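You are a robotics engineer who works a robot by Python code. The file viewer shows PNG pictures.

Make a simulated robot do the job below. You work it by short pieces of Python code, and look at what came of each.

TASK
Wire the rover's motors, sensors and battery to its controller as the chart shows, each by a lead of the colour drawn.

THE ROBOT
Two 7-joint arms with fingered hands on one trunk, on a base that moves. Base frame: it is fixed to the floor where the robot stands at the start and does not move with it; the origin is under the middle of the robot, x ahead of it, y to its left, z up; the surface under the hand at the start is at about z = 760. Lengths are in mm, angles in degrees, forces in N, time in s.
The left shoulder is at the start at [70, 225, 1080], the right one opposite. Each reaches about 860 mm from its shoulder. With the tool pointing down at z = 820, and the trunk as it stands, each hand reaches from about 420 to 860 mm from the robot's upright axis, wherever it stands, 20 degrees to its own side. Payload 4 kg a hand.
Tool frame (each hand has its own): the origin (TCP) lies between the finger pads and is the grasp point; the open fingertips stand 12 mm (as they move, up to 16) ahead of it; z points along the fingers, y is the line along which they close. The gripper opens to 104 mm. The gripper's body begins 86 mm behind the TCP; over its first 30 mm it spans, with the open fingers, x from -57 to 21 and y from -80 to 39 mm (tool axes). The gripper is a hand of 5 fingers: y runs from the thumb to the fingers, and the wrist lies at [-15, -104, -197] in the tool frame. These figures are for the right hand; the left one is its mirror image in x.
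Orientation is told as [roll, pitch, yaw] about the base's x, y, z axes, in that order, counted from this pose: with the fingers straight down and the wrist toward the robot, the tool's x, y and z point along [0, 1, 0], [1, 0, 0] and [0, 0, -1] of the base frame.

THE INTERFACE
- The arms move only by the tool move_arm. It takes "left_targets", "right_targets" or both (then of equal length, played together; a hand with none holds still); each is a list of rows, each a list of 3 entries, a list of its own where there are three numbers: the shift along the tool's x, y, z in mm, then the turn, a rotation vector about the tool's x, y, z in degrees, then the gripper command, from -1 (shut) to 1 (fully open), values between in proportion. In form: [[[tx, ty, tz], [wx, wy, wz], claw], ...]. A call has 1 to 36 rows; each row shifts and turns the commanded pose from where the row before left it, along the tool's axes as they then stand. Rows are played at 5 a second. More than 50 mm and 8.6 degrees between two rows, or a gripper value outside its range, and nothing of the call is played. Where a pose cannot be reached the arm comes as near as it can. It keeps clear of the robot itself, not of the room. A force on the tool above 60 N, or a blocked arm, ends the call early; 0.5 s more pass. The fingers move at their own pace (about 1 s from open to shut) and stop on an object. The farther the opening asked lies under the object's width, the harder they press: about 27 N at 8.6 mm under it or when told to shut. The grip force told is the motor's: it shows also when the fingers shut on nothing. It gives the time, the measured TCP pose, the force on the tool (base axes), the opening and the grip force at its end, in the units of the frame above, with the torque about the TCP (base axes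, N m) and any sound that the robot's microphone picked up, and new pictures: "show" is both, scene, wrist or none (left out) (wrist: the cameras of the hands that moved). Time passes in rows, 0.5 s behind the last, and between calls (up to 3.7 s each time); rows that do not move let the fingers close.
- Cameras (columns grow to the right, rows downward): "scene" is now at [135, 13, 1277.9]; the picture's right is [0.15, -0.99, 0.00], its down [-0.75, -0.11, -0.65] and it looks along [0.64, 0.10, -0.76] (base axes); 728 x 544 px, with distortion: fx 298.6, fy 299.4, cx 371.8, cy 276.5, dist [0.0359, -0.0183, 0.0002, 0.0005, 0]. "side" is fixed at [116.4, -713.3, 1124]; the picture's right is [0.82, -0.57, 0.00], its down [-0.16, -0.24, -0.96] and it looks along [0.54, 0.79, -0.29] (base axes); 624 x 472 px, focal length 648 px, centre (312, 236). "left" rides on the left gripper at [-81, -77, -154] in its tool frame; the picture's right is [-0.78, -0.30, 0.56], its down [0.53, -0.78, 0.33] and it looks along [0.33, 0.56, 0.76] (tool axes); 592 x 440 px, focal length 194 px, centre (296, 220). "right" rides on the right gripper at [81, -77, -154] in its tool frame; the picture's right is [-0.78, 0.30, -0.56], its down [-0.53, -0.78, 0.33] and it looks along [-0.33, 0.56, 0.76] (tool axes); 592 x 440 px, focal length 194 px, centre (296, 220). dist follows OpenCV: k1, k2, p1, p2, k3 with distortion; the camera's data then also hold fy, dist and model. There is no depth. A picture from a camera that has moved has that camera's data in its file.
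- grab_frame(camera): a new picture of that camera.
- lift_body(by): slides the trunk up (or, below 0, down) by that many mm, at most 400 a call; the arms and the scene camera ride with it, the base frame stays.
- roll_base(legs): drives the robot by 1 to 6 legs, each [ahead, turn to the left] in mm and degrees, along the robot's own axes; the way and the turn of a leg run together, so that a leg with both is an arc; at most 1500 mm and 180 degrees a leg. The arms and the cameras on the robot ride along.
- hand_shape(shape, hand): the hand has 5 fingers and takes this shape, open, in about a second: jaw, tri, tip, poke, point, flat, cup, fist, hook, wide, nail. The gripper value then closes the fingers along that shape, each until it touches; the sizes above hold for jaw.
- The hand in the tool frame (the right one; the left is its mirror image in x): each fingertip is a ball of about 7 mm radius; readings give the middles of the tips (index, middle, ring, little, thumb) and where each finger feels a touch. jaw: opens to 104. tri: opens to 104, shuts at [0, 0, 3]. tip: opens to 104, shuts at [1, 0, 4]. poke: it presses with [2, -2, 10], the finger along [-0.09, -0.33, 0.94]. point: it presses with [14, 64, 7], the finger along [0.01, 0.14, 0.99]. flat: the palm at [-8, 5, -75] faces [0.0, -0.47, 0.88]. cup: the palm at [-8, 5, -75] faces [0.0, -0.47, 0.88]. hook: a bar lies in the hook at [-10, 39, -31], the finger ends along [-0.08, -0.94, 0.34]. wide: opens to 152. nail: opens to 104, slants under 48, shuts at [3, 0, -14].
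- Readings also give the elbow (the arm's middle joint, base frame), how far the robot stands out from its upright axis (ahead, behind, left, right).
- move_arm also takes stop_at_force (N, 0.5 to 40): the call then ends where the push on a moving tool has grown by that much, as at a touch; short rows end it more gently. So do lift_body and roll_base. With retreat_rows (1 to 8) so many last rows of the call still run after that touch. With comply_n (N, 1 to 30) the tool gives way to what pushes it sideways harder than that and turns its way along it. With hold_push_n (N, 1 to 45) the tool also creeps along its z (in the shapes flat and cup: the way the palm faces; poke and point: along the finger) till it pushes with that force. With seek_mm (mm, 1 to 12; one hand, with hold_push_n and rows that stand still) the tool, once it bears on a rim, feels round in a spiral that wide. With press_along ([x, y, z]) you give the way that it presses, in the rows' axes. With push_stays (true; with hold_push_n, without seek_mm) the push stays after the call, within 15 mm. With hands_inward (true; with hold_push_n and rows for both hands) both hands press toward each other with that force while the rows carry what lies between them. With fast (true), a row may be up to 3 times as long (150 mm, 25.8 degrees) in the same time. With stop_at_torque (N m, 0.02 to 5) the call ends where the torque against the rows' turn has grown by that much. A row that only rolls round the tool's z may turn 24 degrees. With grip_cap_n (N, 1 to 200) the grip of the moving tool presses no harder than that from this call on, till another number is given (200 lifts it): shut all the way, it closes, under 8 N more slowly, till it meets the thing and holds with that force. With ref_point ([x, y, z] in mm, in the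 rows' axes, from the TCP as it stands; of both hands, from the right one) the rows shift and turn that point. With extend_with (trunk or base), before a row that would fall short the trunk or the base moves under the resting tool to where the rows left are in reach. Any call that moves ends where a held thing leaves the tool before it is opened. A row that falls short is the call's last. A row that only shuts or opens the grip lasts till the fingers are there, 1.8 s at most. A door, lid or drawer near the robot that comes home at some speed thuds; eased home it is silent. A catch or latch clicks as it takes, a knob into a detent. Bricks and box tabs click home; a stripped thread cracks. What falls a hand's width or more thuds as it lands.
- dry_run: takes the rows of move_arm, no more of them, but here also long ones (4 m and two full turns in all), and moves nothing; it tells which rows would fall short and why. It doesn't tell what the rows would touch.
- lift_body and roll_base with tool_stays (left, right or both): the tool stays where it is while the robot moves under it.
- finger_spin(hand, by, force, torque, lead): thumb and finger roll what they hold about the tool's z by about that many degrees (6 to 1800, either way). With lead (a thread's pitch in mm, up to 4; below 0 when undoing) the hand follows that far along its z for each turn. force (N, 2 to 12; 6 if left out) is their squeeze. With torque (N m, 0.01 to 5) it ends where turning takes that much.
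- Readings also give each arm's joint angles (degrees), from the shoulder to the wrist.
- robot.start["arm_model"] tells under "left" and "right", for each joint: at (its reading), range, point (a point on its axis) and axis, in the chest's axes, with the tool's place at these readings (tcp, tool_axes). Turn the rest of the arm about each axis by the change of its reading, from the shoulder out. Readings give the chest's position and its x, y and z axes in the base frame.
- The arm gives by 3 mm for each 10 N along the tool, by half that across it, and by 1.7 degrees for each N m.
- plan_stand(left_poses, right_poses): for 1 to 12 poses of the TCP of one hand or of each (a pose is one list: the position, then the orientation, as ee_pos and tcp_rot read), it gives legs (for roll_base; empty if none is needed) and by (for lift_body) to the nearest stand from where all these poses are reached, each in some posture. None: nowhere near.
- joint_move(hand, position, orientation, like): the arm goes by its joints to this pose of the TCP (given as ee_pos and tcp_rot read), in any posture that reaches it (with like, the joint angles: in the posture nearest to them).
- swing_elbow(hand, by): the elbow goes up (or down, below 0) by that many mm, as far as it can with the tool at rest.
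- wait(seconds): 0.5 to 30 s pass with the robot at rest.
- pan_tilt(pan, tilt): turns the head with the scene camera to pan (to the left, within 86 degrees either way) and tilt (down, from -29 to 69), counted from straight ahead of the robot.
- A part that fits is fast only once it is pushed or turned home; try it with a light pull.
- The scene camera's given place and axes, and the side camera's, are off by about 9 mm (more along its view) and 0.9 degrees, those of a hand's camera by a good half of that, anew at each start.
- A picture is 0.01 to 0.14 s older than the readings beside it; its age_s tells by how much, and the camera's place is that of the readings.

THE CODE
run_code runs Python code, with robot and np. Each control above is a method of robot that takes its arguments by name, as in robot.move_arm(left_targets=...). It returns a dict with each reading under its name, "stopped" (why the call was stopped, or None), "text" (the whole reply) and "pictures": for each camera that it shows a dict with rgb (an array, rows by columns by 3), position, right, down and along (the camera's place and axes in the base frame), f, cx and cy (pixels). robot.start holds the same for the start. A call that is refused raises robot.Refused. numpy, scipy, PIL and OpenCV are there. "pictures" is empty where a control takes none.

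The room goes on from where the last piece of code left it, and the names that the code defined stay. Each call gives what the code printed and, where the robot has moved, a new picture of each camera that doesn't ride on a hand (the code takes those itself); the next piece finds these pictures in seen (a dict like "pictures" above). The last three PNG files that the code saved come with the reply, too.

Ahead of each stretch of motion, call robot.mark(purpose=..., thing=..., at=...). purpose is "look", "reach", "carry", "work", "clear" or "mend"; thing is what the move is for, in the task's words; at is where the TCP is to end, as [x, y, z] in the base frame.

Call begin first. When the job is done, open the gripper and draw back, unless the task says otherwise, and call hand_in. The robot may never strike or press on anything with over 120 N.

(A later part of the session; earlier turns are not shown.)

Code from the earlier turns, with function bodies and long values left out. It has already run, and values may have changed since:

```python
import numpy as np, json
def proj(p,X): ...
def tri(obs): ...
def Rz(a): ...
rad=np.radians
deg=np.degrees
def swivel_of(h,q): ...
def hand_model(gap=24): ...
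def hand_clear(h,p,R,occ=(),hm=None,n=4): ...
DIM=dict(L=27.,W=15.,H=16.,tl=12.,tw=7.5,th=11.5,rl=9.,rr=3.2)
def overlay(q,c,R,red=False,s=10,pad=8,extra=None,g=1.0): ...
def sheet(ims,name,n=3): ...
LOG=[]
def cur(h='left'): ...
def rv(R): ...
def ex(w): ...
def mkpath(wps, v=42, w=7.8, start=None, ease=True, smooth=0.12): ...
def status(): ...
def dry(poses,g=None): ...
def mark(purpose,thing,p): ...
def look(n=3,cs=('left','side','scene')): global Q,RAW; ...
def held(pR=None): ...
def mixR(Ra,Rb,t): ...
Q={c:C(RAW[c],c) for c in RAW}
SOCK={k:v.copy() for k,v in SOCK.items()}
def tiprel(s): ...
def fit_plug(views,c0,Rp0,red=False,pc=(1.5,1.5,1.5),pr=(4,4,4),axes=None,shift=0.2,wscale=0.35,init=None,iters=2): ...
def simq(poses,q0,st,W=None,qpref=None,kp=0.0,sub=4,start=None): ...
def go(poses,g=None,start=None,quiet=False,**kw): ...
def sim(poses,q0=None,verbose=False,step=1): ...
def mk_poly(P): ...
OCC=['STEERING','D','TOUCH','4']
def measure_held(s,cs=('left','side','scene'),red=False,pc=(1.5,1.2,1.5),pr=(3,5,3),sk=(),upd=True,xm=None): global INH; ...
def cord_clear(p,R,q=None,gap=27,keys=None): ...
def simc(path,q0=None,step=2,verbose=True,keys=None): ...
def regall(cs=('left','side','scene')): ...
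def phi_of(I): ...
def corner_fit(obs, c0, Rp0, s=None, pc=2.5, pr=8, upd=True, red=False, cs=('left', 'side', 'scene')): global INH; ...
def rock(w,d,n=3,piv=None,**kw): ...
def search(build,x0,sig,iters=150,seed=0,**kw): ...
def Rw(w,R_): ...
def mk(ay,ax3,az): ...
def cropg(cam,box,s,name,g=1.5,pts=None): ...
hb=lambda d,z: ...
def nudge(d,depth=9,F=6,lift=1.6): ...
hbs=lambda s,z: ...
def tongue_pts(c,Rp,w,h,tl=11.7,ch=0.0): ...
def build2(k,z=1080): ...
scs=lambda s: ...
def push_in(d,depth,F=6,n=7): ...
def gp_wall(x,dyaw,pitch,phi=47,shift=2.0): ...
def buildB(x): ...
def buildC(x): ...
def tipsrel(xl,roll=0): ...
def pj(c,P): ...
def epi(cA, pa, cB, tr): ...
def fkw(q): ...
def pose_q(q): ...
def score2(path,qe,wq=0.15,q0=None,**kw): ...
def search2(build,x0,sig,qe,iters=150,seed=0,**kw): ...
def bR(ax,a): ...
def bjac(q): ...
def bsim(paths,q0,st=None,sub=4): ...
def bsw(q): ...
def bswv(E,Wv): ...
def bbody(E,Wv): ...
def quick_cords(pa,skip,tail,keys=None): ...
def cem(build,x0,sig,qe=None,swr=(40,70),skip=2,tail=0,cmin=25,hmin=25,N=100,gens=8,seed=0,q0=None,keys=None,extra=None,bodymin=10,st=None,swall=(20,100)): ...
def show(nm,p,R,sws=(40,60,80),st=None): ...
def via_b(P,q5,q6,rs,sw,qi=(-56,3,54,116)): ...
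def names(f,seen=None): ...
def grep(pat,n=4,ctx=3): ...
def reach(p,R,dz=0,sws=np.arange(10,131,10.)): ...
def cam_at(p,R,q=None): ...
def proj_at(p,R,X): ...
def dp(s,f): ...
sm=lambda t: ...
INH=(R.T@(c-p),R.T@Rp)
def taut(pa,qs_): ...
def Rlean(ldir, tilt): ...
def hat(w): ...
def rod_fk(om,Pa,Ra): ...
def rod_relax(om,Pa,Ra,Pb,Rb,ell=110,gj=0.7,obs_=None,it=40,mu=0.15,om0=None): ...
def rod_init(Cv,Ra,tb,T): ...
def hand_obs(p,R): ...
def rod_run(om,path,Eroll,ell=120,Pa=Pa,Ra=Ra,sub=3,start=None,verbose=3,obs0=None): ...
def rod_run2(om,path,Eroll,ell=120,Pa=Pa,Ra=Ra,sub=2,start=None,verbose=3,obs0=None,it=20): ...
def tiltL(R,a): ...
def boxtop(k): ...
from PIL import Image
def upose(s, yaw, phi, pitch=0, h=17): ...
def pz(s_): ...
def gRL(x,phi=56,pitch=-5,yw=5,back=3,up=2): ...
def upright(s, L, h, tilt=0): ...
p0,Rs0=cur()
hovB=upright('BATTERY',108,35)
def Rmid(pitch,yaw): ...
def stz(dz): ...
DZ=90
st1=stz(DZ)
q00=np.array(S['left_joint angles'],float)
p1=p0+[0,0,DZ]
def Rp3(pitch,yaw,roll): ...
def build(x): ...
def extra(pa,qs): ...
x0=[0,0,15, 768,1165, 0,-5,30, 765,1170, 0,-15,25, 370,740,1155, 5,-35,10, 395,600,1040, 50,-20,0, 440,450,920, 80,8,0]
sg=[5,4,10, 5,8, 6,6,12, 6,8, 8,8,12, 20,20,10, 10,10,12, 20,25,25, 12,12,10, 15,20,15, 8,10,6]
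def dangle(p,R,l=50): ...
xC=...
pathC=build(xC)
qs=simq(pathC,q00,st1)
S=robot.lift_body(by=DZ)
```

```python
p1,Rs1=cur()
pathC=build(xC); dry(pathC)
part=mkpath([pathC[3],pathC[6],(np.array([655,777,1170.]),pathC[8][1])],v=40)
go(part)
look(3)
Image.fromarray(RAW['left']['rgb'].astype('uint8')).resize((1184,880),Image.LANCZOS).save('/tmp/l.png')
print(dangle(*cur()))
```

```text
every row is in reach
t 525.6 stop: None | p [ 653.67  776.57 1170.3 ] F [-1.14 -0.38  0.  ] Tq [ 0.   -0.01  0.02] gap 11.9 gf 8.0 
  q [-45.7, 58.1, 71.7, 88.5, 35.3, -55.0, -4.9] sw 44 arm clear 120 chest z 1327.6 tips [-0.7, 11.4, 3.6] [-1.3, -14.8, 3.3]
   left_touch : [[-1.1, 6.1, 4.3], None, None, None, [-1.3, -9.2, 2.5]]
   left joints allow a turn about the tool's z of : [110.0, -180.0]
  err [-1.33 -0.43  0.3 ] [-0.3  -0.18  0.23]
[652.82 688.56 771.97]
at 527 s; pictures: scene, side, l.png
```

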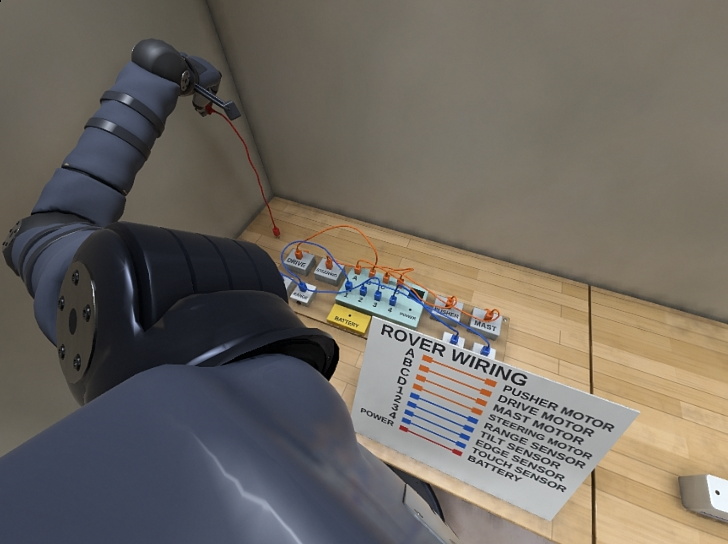

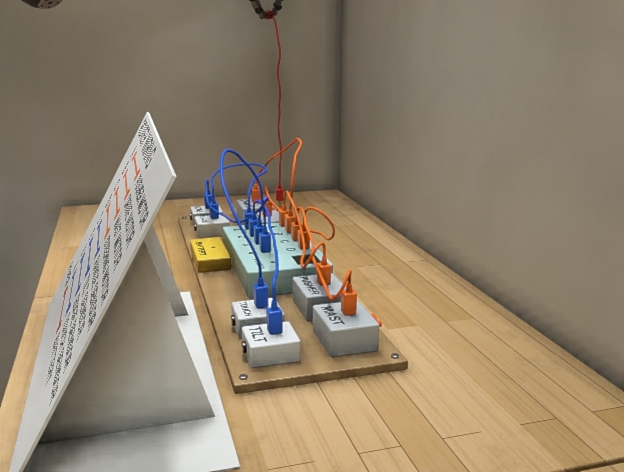

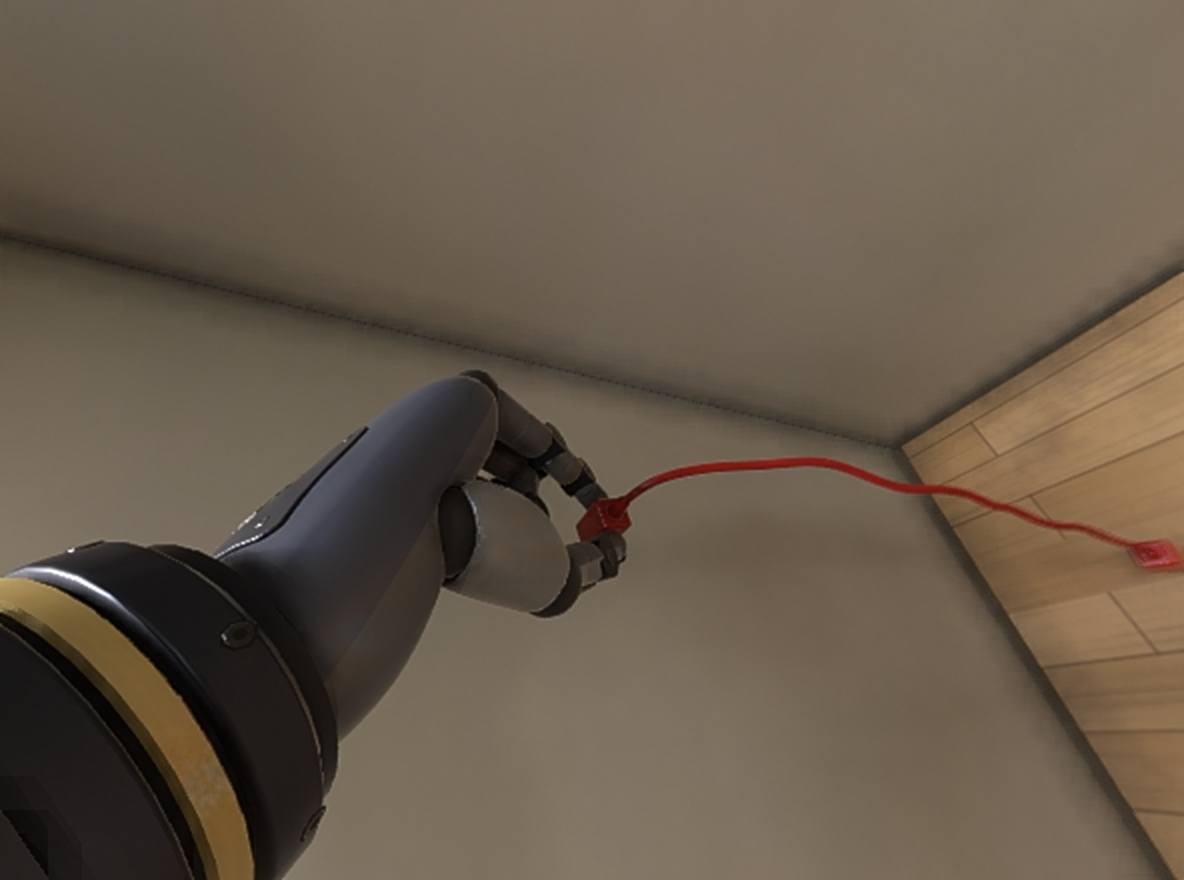

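```python
print(tri([(Q['scene'],(276.5,231.5)),(Q['side'],(280.5,194)),(Q['left'],(578,277))]))
print(tri([(Q['scene'],(276.5,231.5)),(Q['side'],(280.5,194))]))
rest=mkpath([pathC[i] for i in (10,12,14,16,18,20,22,24,26,28,30)]+[hovB],v=44,w=8)
qs=simc(rest,step=3); dry(rest)
```

```text
(array([660.23, 726.13, 782.43]), [array([-2.22, -0.59]), array([-0.3 ,  0.94]), array([ 4.13, -3.85])])
(array([657.76, 714.41, 787.2 ]), [array([ 0.05, -0.14]), array([-0.18,  0.13])])
n=22 room 35@5 body 10 joint 13(j1)@3 hand (26.2, 'tips', 'ctl')@21 max dq 13 end sw 20 [-35.  -1.  44. 101.  87. -44. -10.]
cords (21, '3', 'curled') @ 21
  0 [ 631.  776. 1175.] sw 41 [-48.  54.  77.  92.  41. -55. -11.] (42.9, 'curled', 'lwall') (318, 'B', 'cam')
  3 [ 503.  772. 1185.] sw 33 [-53.  35.  96. 100.  77. -58. -45.] (40.4, 'curled', 'lwall') (343, '1', 'tips')
  6 [ 381.  740. 1165.] sw 29 [-52.  19. 106. 101. 102. -74. -70.] (35.4, 'wrist', 'lwall') (338, '1', 'tips')
  9 [ 384.  669. 1110.] sw 35 [-53.  17.  97. 106. 102. -78. -56.] (60.6, 'wrist', 'lwall') (262, '1', 'tips')
  12 [ 453.  605. 1056.] sw 41 [-52.  28.  80. 104.  96. -75. -31.] (88.4, 'wrist', 'lwall') (173, '1', 'tips')
  15 [476. 510. 986.] sw 42 [-47.  24.  63. 112.  82. -64.  -4.] (140.9, 'tips', 'plugRANGE') (111, '1', 'tips')
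  18 [476. 412. 906.] sw 29 [-39.   8.  47. 116.  62. -51.  13.] (57.7, 'tips', 'plug1') (35, '1', 'tips')
  21 [461. 369. 847.] sw 20 [-35.  -1.  44. 101.  87. -44. -10.] (26.2, 'tips', 'ctl') (21, '3', 'curled')
  21 [461. 369. 847.] sw 20 [-35.  -1.  44. 101.  87. -44. -10.] (26.2, 'tips', 'ctl') (21, '3', 'curled')
every row is in reach
at 529 s; pictures: scene, side
```

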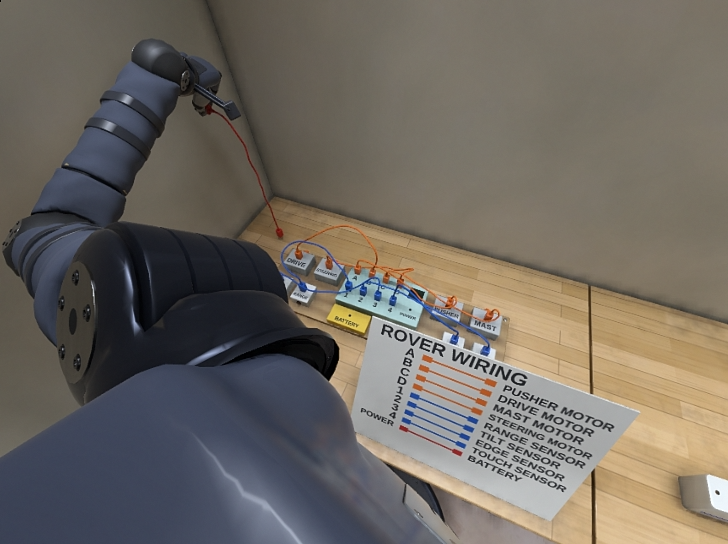

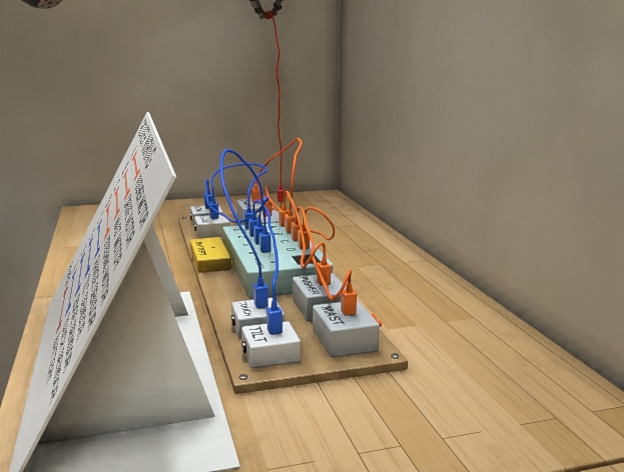

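```python
dangle.__defaults__=(30,)
def build(x):
    W=[(np.array([520,x[0],x[1]]),Rp3(*x[2:5])),
       (np.array(x[5:8]),Rp3(*x[8:11])),
       (np.array(x[11:14]),Rp3(*x[14:17])),
       (np.array(x[17:20]),Rp3(*x[20:23])),hovB]
    return mkpath(W)
def extra(pa,qs):
    D_=np.array([dangle(*a) for a in pa]); P_=np.array([a[0] for a in pa]); c=0
    if D_[0,2]<760: return 50
    dn=np.where(D_[:,2]<760)[0][0]; f=(D_[dn-1,2]-760)/(D_[dn-1,2]-D_[dn,2]); td=D_[dn-1]+(D_[dn]-D_[dn-1])*f
    ov=(D_[:dn,0]>400); c+=np.maximum(0,680-D_[:dn,1][ov]).max()*0.5 if ov.any() else 0
    c+=max(0,td[0]-310)*0.3+max(0,270-td[0])*0.3+max(0,640-td[1])*0.2
    d=SOCK['BATTERY'][:2]-td[:2]; d/=np.linalg.norm(d); lat=(P_[dn:-4,:2]-td[:2])@np.array([-d[1],d[0]]); c+=np.maximum(0,15-lat).max()*0.2
    extra.td=td
    return c
x0=[760,1180, 5,-15,25, 345,700,1155, 7,-35,28, 460,565,1024, 58,-20,12, 475,436,931, 65,12,5]
sg=[10,8, 8,8,12, 20,20,10, 12,12,12, 25,25,25, 14,14,12, 15,20,15, 10,12,8]
xC=cem(build,x0,sg,qe=[0,0,0,0,115],swr=(42,60),skip=0,tail=3,cmin=25,hmin=28,N=160,gens=12,extra=extra,swall=(25,100))
rest=build(xC); qs=simc(rest,step=2); print(extra(rest,qs),extra.td)
```

```text
27.3 {'n': 25, 'jm': 6, 'sw': 39, 'swr': (35, 60), 'room': 49, 'body': 44, 'cord': 42, 'hand': 43, 'dq': 15, 'q': [-44.0, 11.0, 31.0, 101.0, 100.0, -28.0, -11.0]} [ 764. 1183.    2.  -13.   39.  327.  701. 1158.   13.  -36.   41.  518.  546. 1016.   66.  -24.   21.  485.  423.  943.   69.   12.    0.]
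n=25 room 46@8 body 40 joint 6(j1)@12 hand (26.2, 'tips', 'ctl')@24 max dq 15 end sw 39 [-43.  10.  32. 101.  99. -29. -11.]
cords (21, '3', 'curled') @ 24
  0 [ 632.  776. 1174.] sw 41 [-47.  53.  76.  93.  39. -53.  -9.] (43.5, 'curled', 'lwall') (312, 'B', 'cam')
  2 [ 556.  769. 1182.] sw 36 [-51.  36.  86. 103.  59. -44. -25.] (46.3, 'curled', 'lwall') (331, '1', 'tips')
  4 [ 477.  757. 1182.] sw 36 [-54.  24.  94. 106.  88. -45. -48.] (52.7, 'curled', 'lwall') (332, '1', 'tips')
  6 [ 383.  734. 1173.] sw 35 [-54.  13. 103. 105. 108. -61. -64.] (52.6, 'wrist', 'lwall') (344, '1', 'tips')
  8 [ 328.  706. 1160.] sw 36 [-55.   9. 106. 102. 118. -74. -71.] (44.4, 'wrist', 'lwall') (346, '1', 'tips')
  10 [ 349.  675. 1139.] sw 41 [-58.  11. 100. 104. 116. -74. -60.] (51.8, 'wrist', 'lwall') (307, '1', 'tips')
  12 [ 414.  639. 1103.] sw 45 [-60.  20.  88. 105. 110. -69. -44.] (64.0, 'wrist', 'lwall') (238, '1', 'tips')
  14 [ 483.  597. 1060.] sw 50 [-57.  32.  75.  99. 107. -65. -31.] (79.8, 'wrist', 'lwall') (172, '1', 'tips')
  16 [ 518.  550. 1019.] sw 53 [-53.  41.  63.  93. 108. -64. -21.] (100.5, 'wrist', 'lwall') (119, 'B', 'tips')
  18 [506. 485. 983.] sw 58 [-56.  36.  54. 106.  96. -50.  -3.] (137.5, 'tips', 'plugSTEERING') (90, '1', 'tips')
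  20 [484. 423. 943.] sw 59 [-56.  31.  43. 117.  75. -40.  22.] (90.1, 'tips', 'plug1') (54, '1', 'tips')
  22 [470. 386. 891.] sw 51 [-50.  20.  33. 111.  83. -29.  10.] (46.6, 'tips', 'plug1') (35, '1', 'tips')
  24 [461. 369. 847.] sw 39 [-43.  10.  32. 101.  99. -29. -11.] (26.2, 'tips', 'ctl') (21, '3', 'curled')
  24 [461. 369. 847.] sw 39 [-43.  10.  32. 101.  99. -29. -11.] (26.2, 'tips', 'ctl') (21, '3', 'curled')
0.0 [291.31 647.86 760.  ]
at 529 s; pictures: none, as the robot has not moved
```

```python
xC[11]=505
rest=build(xC); simc(rest,verbose=False); dry(rest)
go(rest)
look(4)
Image.fromarray(RAW['left']['rgb'].astype('uint8')).resize((1184,880),Image.LANCZOS).save('/tmp/l.png')
```

```text
n=25 room 46@8 body 39 joint 6(j1)@12 hand (26.2, 'tips', 'ctl')@24 max dq 15 end sw 38 [-43.  10.  32. 101.  99. -30. -11.]
cords (21, '3', 'curled') @ 24
every row is in reach
t 534.9 stop: None | p [458.72 369.44 845.3 ] F [-0.19 -0.06 -0.9 ] Tq [-0.02  0.    0.01] gap 12.2 gf 8.4 
  q [-41.4, 7.0, 34.5, 100.8, 96.5, -32.6, -11.3] sw 34 arm clear 139 chest z 1327.9 tips [-0.7, 11.4, 3.6] [-1.3, -14.8, 3.3]
   left_touch : [[-1.2, 6.7, 3.4], None, None, None, [-1.4, -9.3, 3.4]]
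   left joints allow a turn about the tool's z of : [160.0, 0.0]
  err [-2.64  0.13 -1.92] [ 0.16 -0.24  0.14]
at 535 s; pictures: scene, side, l.png
```

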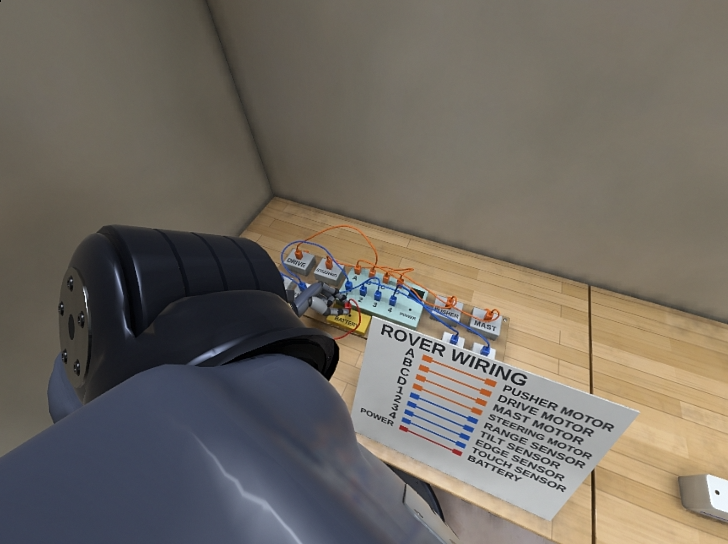

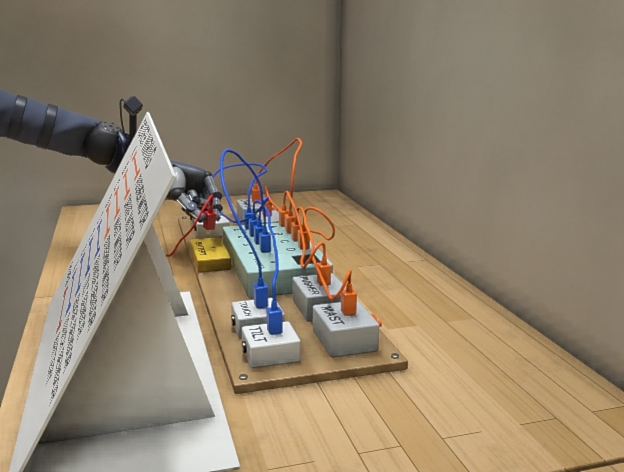

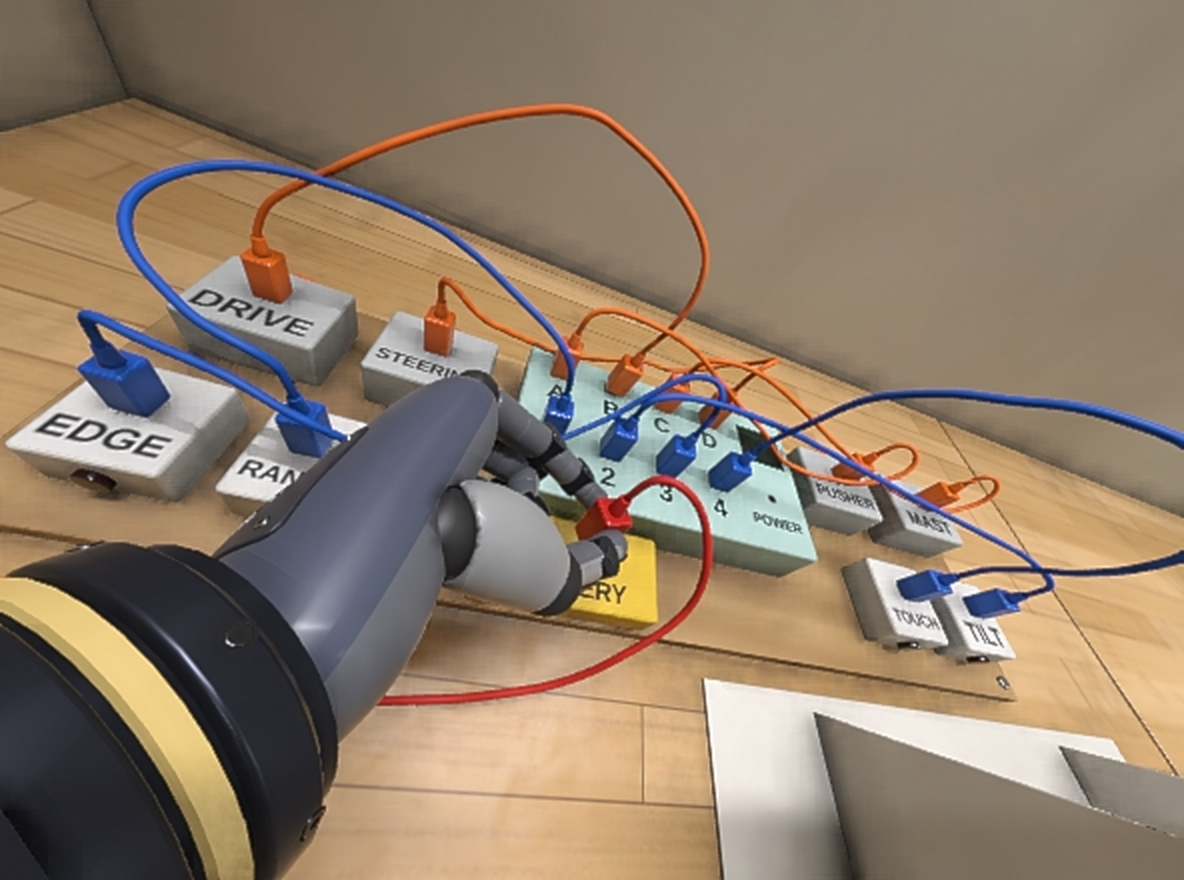

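```python
look(8); regall()
c_,Rp_=held(); print(tiprel('BATTERY'), Rp_[:,0])
e=[SOCK['BATTERY'][None]]
sheet([overlay(Q[k],c_,Rp_,True,pad=14 if k=='left' else 14,extra=e,g=1.3) for k in ('left','side','scene')],'a.png')
cropg('side',(190,195,232,255),17,'/tmp/b.png',1.3,pts=proj(Q['side'],SOCK['BATTERY'][None]))
cropg('left',(280,235,330,300),16,'/tmp/c.png',1.4)
```

```text
[-2.51  0.21 24.07] [ 0.  0. -1.]
at 535 s; pictures: a.png, b.png, c.png
```

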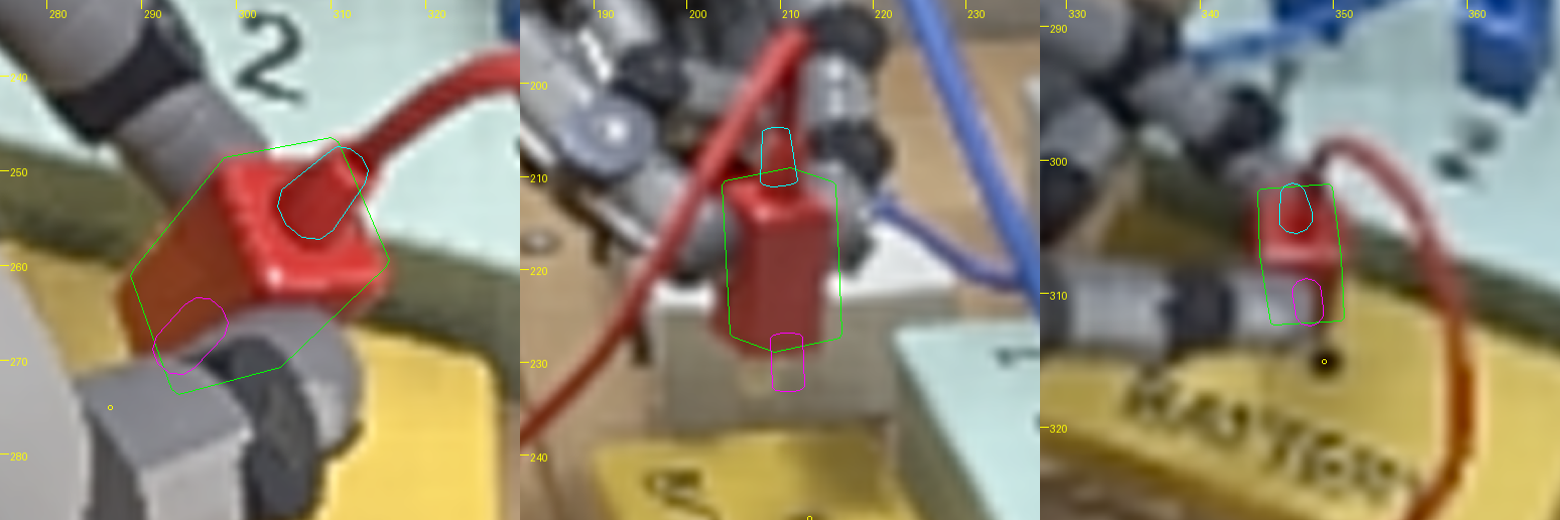

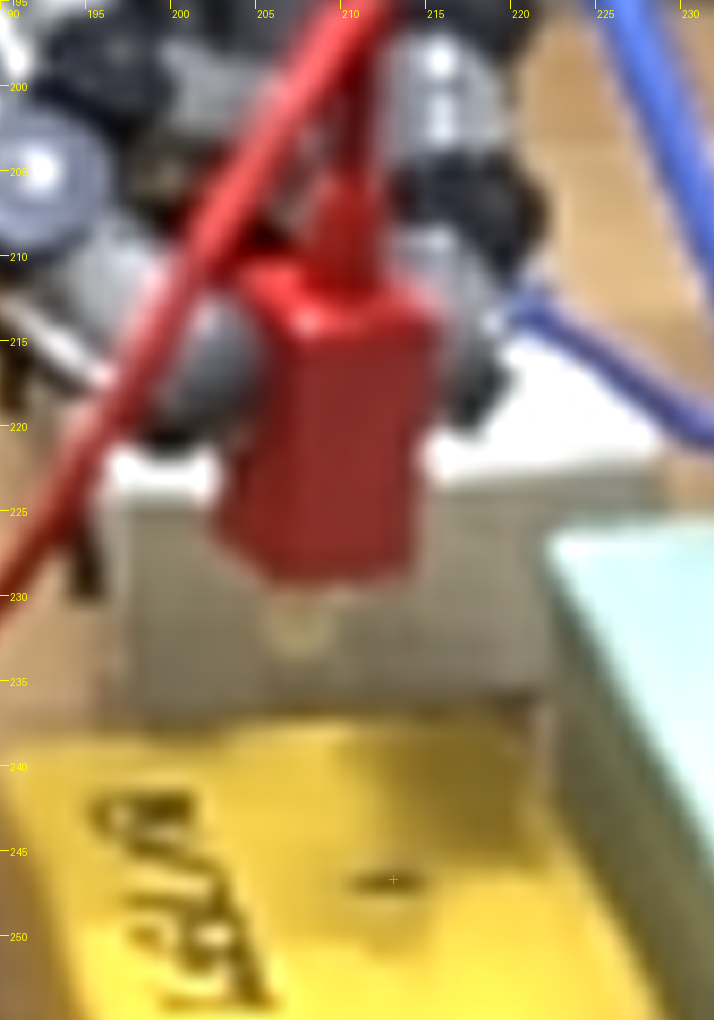

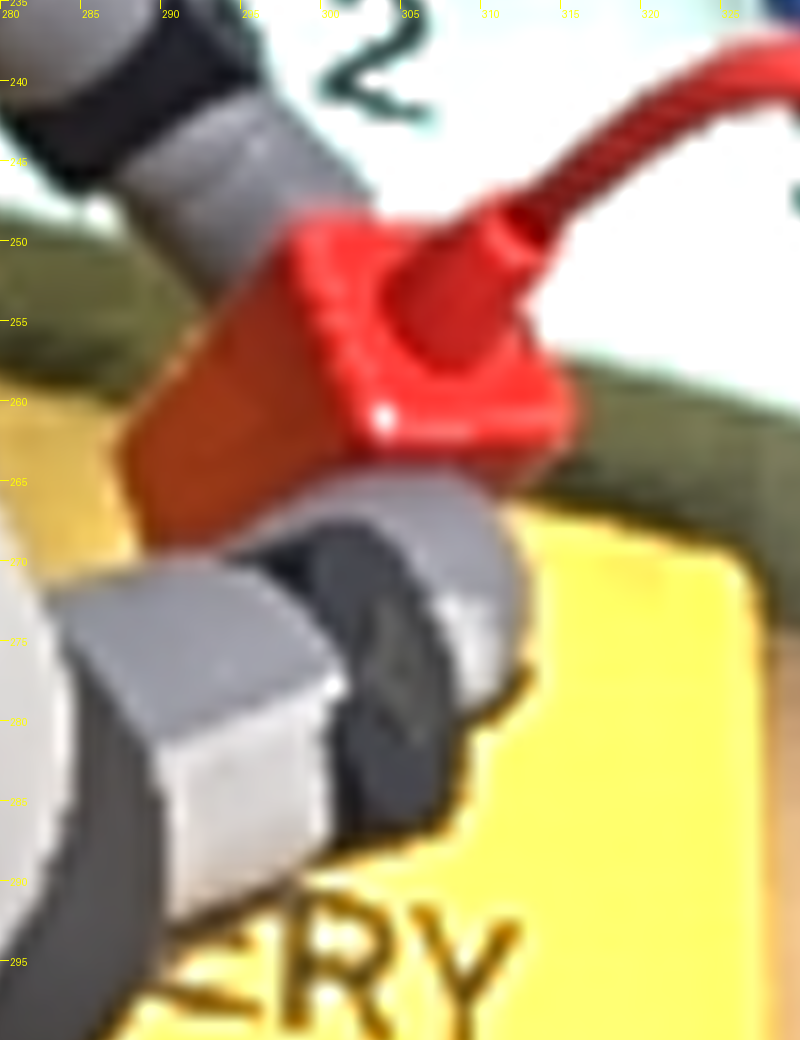

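```python
c0,Rp0=held(); INH0=INH
obs=[('side','tip',(207.6,233.2),0.35),('side','rt',(210.6,205.9),0.4),('side','top',(208.3,214.4),0.4),('side','bot',(206.7,229.4),0.4),('side','top',(215.7,213),0.4),('side','bot',(214.1,228.7),0.4),('side','bot',(202.5,226.3),0.4),
     ('left','top',(298,249),0.3),('left','top',(302.8,262.8),0.3),('left','top',(316,261.5),0.3),('left','bot',(287,263.3),0.3),('left','rt',(312.3,249.2),0.3),('left','rb',(308,254),0.4)]
corner_fit(obs,c0,Rp0,'BATTERY',red=True,upd=True)
print(tiprel('BATTERY'),held()[1][:,0],phi_of(INH))
```

```text
cost 52.5 axis [-0.12  0.08 -0.99] wide [-0.36  0.93  0.12] in hand [ 2.19 -2.73  6.42] phi 63.2 ('tip', array([-7.71,  3.07, 20.98]))
  touches in plug axes [array([-4.6, -9.3,  1.1]), array([-4.4,  6.7,  1.1])]
[-7.4   2.87 23.46] [-0.12  0.08 -0.99] 63.189149959918154
at 535 s; pictures: a.png
```

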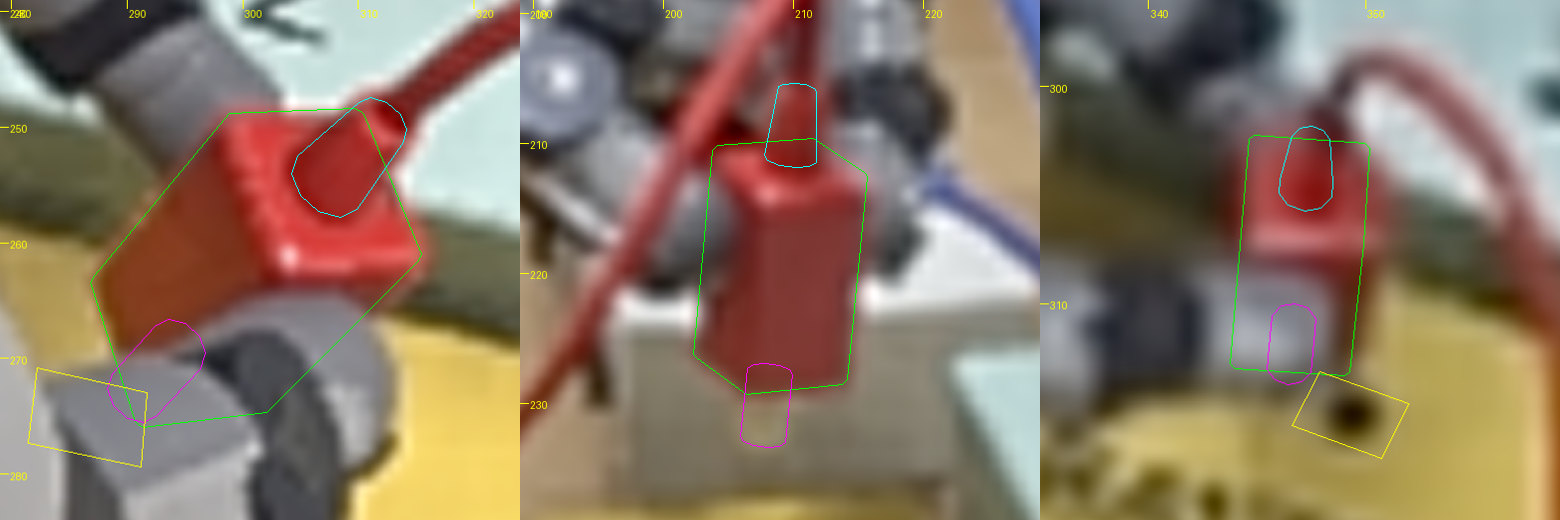

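```python
INH1=INH
INH=((INH0[0]+INH1[0])/2,mixR(INH0[1],INH1[1],0.5))
def mk_cordside(q,G,c): return mk_poly([(196,222),(203,207),(208,195),(213,195),(212,200),(207,203),(204,210),(200,222)])(q,G,c)
measure_held('BATTERY',red=True,pc=(2.5,2.5,2.5),pr=(8,8,8),xm={'side':[(194,222),(201,207),(207,195),(214,195),(213,201),(208,204),(204.5,211),(200,222)]})
print(fit_plug.cost,tiprel('BATTERY'),held()[1][:,0],phi_of(INH),INH[0])
```

```text
no sockets
reg [ 0.03 -0.04  0.06] [ 0.01  0.01 -0.  ] {'POWER': (0.0, -0.0)}
shift [-0.82  0.32 -0.78] turn [ 0.94  2.5  -6.85] tip-sock [-6.65  2.42 23.01] in hand [ 2.39 -2.62  6.74]
129.48532921813305 [-6.65  2.42 23.01] [-0.1   0.07 -0.99] 61.876667567426715 [ 2.39 -2.62  6.74]
at 535 s; pictures: a.png
```

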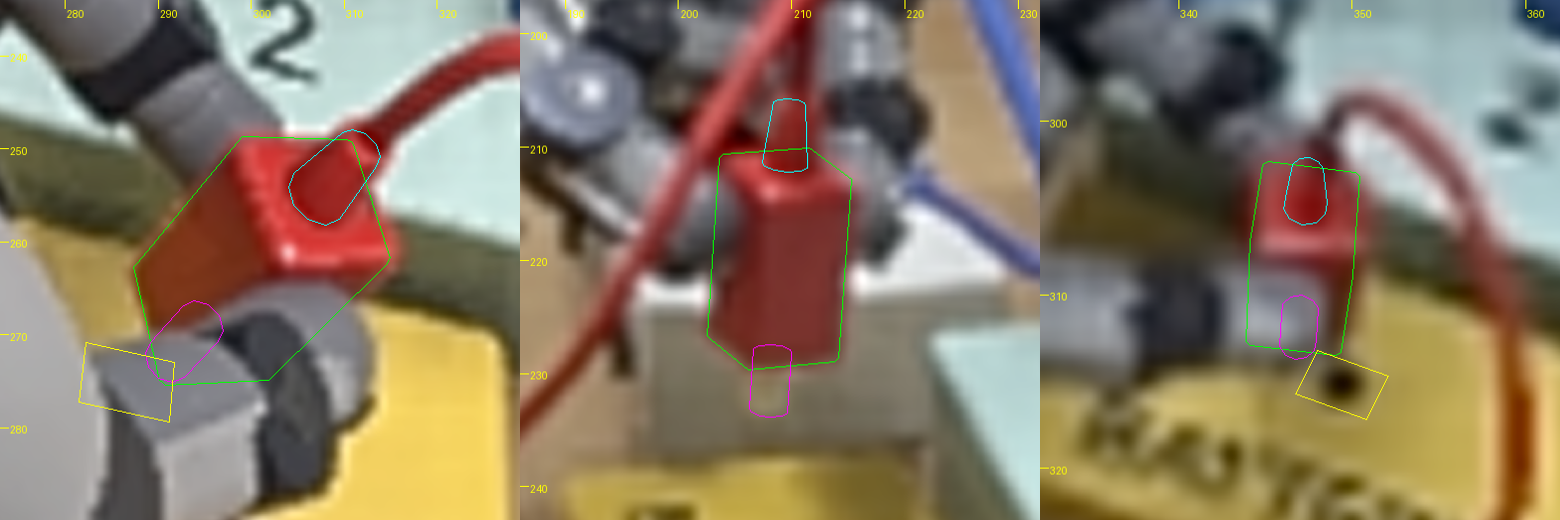

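```python
DIM0=dict(DIM); INH2=INH
xm={'side':[(194,222),(201,207),(207,195),(214,195),(213,201),(208,204),(204.5,211),(200,222)]}
for W_,H_,L_ in ((14.5,15,27.8),(15,15,27.8),(15,16,27.8),(16,16,27.8),(15,15,26.8),(15,15,28.8)):
    DIM.update(W=W_,H=H_,L=L_); INH=INH2
    measure_held('BATTERY',red=True,pc=(2.5,2.5,2.5),pr=(8,8,8),xm=xm)
    print('   ==',W_,H_,L_,round(fit_plug.cost,1),tiprel('BATTERY'),held()[1][:,0],round(phi_of(INH),1))
```

```text
no sockets
reg [ 0.03 -0.04  0.06] [ 0.01  0.01 -0.  ] {'POWER': (0.0, -0.0)}
shift [-0.1  -0.   -0.06] turn [ 0.25  0.73 -0.48] tip-sock [-7.03  2.54 22.99] in hand [ 2.47 -2.71  6.75]
   == 14.5 15 27.8 125.6 [-7.03  2.54 22.99] [-0.11  0.07 -0.99] 62.4
no sockets
reg [ 0.03 -0.04  0.06] [ 0.01  0.01 -0.  ] {'POWER': (0.0, -0.0)}
shift [-0.24 -0.12 -0.15] turn [-0.03  1.05 -0.37] tip-sock [-7.3   2.31 22.91] in hand [ 2.51 -2.88  6.85]
   == 15 15 27.8 128.9 [-7.3   2.31 22.91] [-0.12  0.07 -0.99] 62.2
no sockets
reg [ 0.03 -0.04  0.06] [ 0.01  0.01 -0.  ] {'POWER': (0.0, -0.0)}
shift [-0.34 -0.03 -0.25] turn [ 0.68  1.85 -0.47] tip-sock [-7.71  2.69 22.87] in hand [ 2.67 -2.93  6.81]
   == 15 16 27.8 138.0 [-7.71  2.69 22.87] [-0.13  0.08 -0.99] 63.2
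no sockets
reg [ 0.03 -0.04  0.06] [ 0.01  0.01 -0.  ] {'POWER': (0.0, -0.0)}
shift [-0.83 -0.22 -0.25] turn [ 0.25  3.23 -0.42] tip-sock [-8.75  2.32 22.94] in hand [ 2.69 -3.46  6.83]
   == 16 16 27.8 141.2 [-8.75  2.32 22.94] [-0.15  0.07 -0.99] 63.3
no sockets
reg [ 0.03 -0.04  0.06] [ 0.01  0.01 -0.  ] {'POWER': (0.0, -0.0)}
shift [-0.1  -0.2   0.06] turn [ 0.15  1.17 -0.39] tip-sock [-7.14  2.27 23.62] in hand [ 2.27 -2.79  6.84]
   == 15 15 26.8 119.9 [-7.14  2.27 23.62] [-0.12  0.07 -0.99] 62.5
no sockets
reg [ 0.03 -0.04  0.06] [ 0.01  0.01 -0.  ] {'POWER': (0.0, -0.0)}
shift [-0.4   0.   -0.26] turn [-0.21  0.86 -0.46] tip-sock [-7.44  2.39 22.29] in hand [ 2.71 -2.98  6.78]
   == 15 15 28.8 136.4 [-7.44  2.39 22.29] [-0.11  0.06 -0.99] 62.0
at 535 s; pictures: a.png
```

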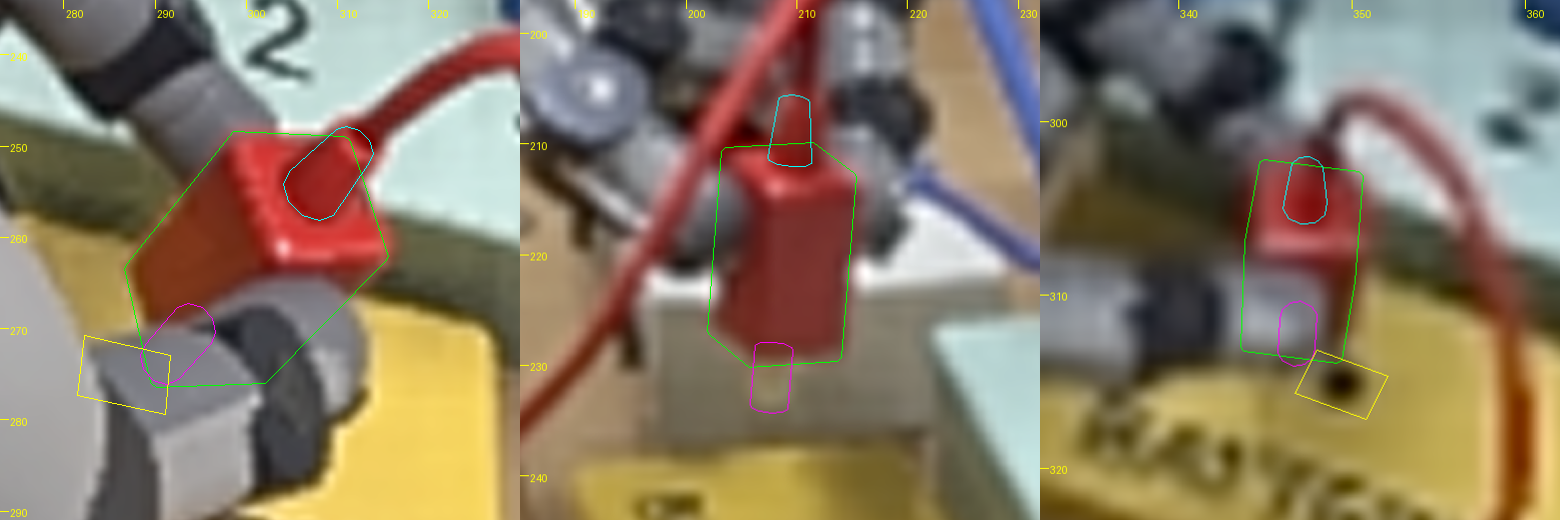

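```python
DIM.update(W=14.5,H=14.8,L=27.6); INH=INH2
measure_held('BATTERY',red=True,pc=(2.5,2.5,2.5),pr=(8,8,8),xm=xm)
def aim(s,t,axis=(0,0,-1),yaw=0):
    # tool pose that brings the pin's tip to SOCK+t with the plug along 'axis' by the least turn
    p,R=cur(); c,Rp=held(); a=Rp[:,0]; b=np.array(axis,float); b/=np.linalg.norm(b); w=np.cross(a,b); E=ex(w/max(np.linalg.norm(w),1e-9)*np.arcsin(min(1,np.linalg.norm(w)))); E=Rz(np.array(rad(yaw)))@E
    tip=c+a*(DIM['L']/2+DIM['tl']); return SOCK[s]+np.array(t,float)+E@(p-tip),E@R
ax=(-0.018,0.05,-1)
for yw in (0,3):
    p_,R_=aim('BATTERY',(0,0,-9),ax,yw); print(yw,hand_clear('left',p_,R_,OCC,hand_model(12),4),cord_clear(p_,R_,None,12)[:1])
tg=aim('BATTERY',(0,0,4.5),(0,0.05,-1),1)
path=mkpath([tg],v=9,w=3); sim(path)
go(path,stop_at_force=3)
look(8); regall(); measure_held('BATTERY',red=True,pc=(1.5,1.5,1.5),pr=(3,3,3))
print(tiprel('BATTERY'),held()[1][:,0],phi_of(INH))
cropg('side',(192,210,232,258),19,'/tmp/b.png',1.3,pts=proj(Q['side'],SOCK['BATTERY'][None]))
cropg('scene',(334,298,362,326),28,'/tmp/c.png',1.3,pts=proj(Q['scene'],SOCK['BATTERY'][None]))
```

```text
no sockets
reg [ 0.03 -0.04  0.06] [ 0.01  0.01 -0.  ] {'POWER': (0.0, -0.0)}
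shift [-0.04 -0.04 -0.  ] turn [ 0.16  0.59 -0.55] tip-sock [-6.9   2.47 23.14] in hand [ 2.39 -2.68  6.76]
0 [(3.8, 'tips', 'ctl'), (4.4, 'curled', 'bat'), (6.6, 'curled', 'ctl'), (6.9, 'fingers', 'ctl')] [(9, '3', 'curled')]
3 [(3.7, 'curled', 'bat'), (4.2, 'tips', 'ctl'), (7.6, 'fingers', 'ctl'), (7.9, 'curled', 'ctl')] [(10, '3', 'curled')]
n=4 room 101@3 body 18 joint 24(j2)@3 hand (8.2, 'tips', 'ctl')@3 max dq 6 end sw 23 [-35.   1.  39.  93. 106. -38. -30.]
t 536.2 stop: None | p [463.09 368.68 827.5 ] F [ 0.57  0.51 -1.  ] Tq [0.   0.02 0.  ] gap 12.2 gf 7.9 
  q [-36.8, 3.1, 36.9, 93.5, 108.1, -36.2, -29.7] sw 27 arm clear 103 chest z 1327.1 tips [-0.7, 11.4, 3.6] [-1.3, -14.8, 3.3]
   left_touch : [[-1.3, 6.1, 4.8], None, None, None, [-0.6, -10.3, 2.4]]
   left joints allow a turn about the tool's z of : [150.0, -10.0]
  err [0.57 1.12 0.67] [ 0.1   0.56 -0.32]
no sockets
no sockets
reg [-0.62 -0.15 -0.52] [-0.08 -0.01  0.03] {'POWER': (-0.0, 0.1)}
shift [-1.   -0.32  0.14] turn [ 0.82 -0.63  0.18] tip-sock [-0.48  1.18  5.33] in hand [ 2.28 -3.72  6.63]
[-0.48  1.18  5.33] [ 0.    0.07 -1.  ] 62.81272497304181
at 536 s; pictures: scene, side, a.png, b.png, c.png
```

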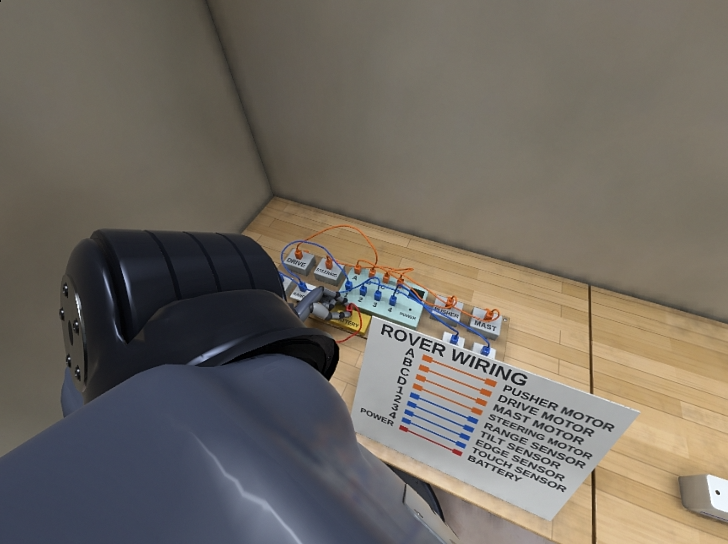

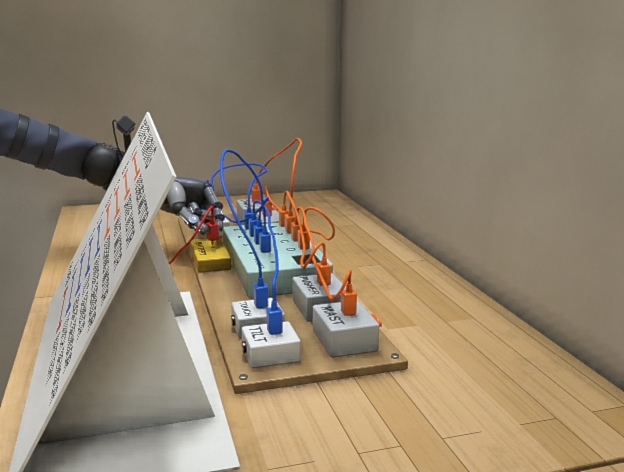

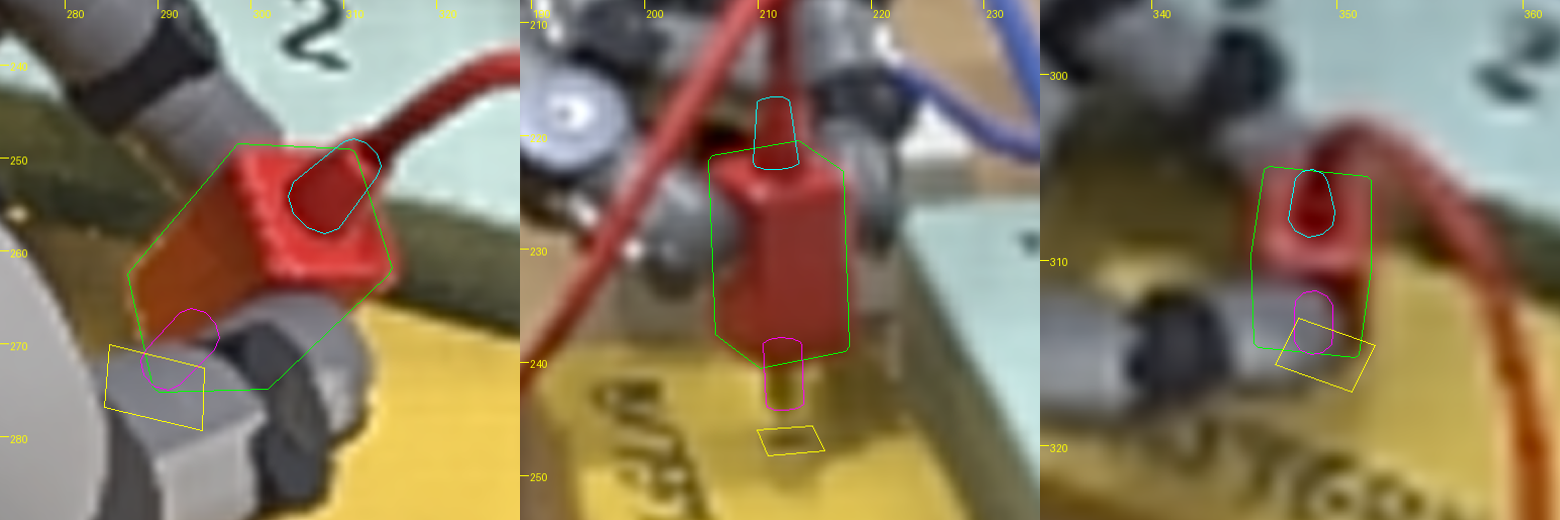

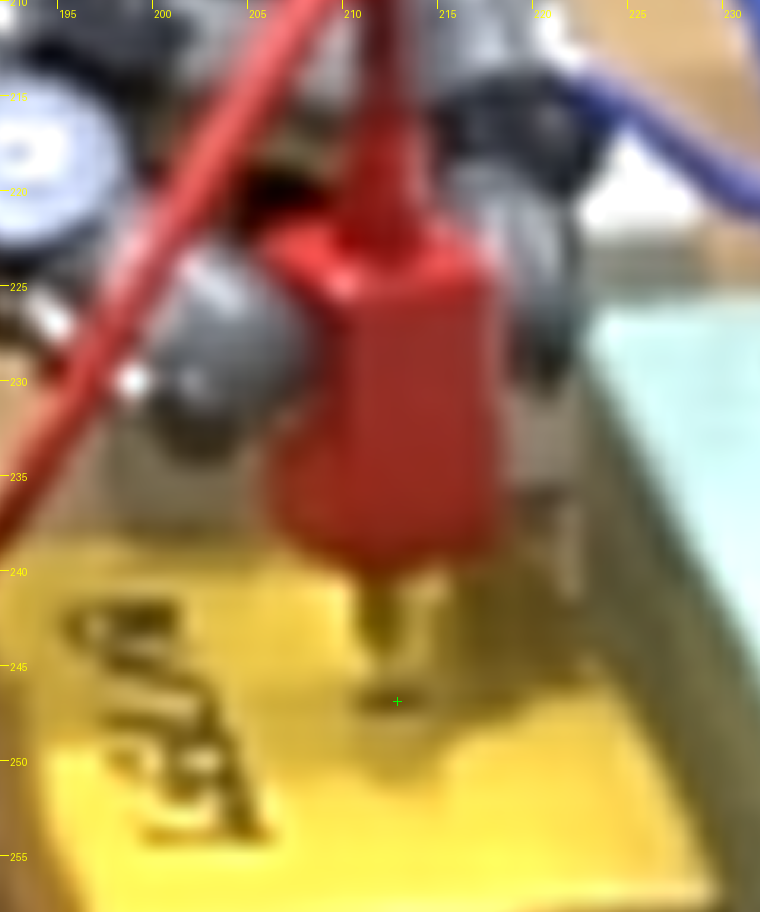

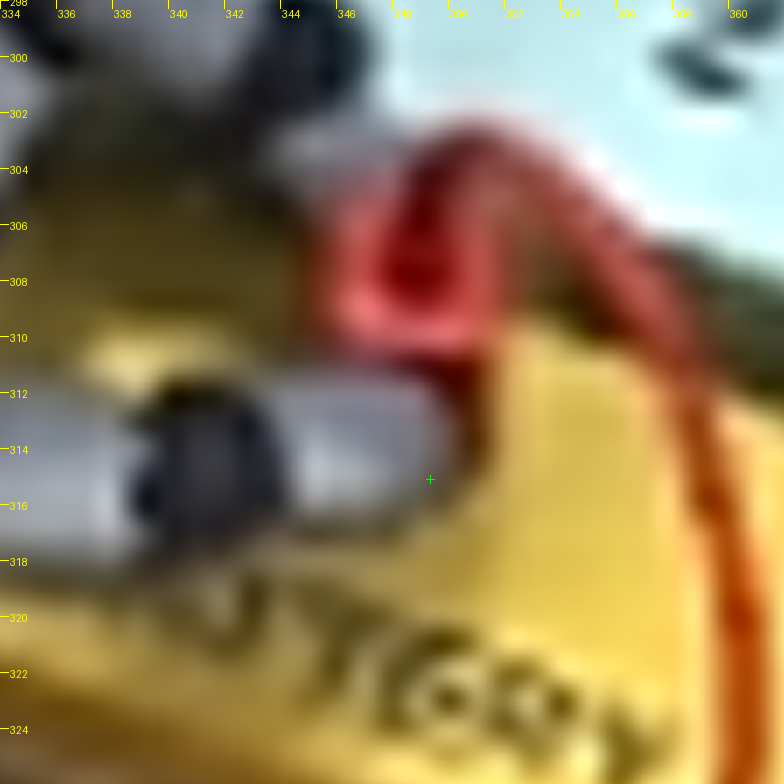

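```python
mark('carry','red lead plug into BATTERY',cur()[0]+[0,0,-14])
push_in((0.2,-0.9),11,F=3.5,n=6); print(tiprel('BATTERY'),S.get('heard'))
look(6); regall()
cropg('side',(192,210,232,258),19,'/tmp/b.png',1.3,pts=proj(Q['side'],SOCK['BATTERY'][None]))
cropg('left',(280,235,330,300),14,'/tmp/c.png',1.4)
```

```text
t 538.1 stop: stopped in row 6 (left hand): the force on the tool changed by as much as was asked; the commanded pose now lies on the row's line, as far along as the tool got | p [460.65 368.08 819.4 ] F [-3.38 -0.6   1.4 ] Tq [-0.06  0.13  0.02] gap 10.6 gf 15.3 
  q [-35.9, 2.8, 36.9, 91.9, 108.3, -36.7, -30.9] sw 26 arm clear 95 chest z 1326.9 tips [-8.2, 6.0, 3.4] [-0.1, -15.1, 2.0]
   left_touch : [[-7.5, 6.6, 3.4], None, None, None, [-0.9, -9.7, 3.3]]
   left joints allow a turn about the tool's z of : [140.0, -10.0]
   stopped in row 6 (left hand) : the force on the tool changed by as much as was asked; the commanded pose now lies on the row's line, as far along as the tool got
  err [-2.63  0.3   2.9 ] [0.15 0.17 0.  ]
[-3.    0.65 -2.78] None
no sockets
at 538 s; pictures: scene, side, b.png, c.png
```

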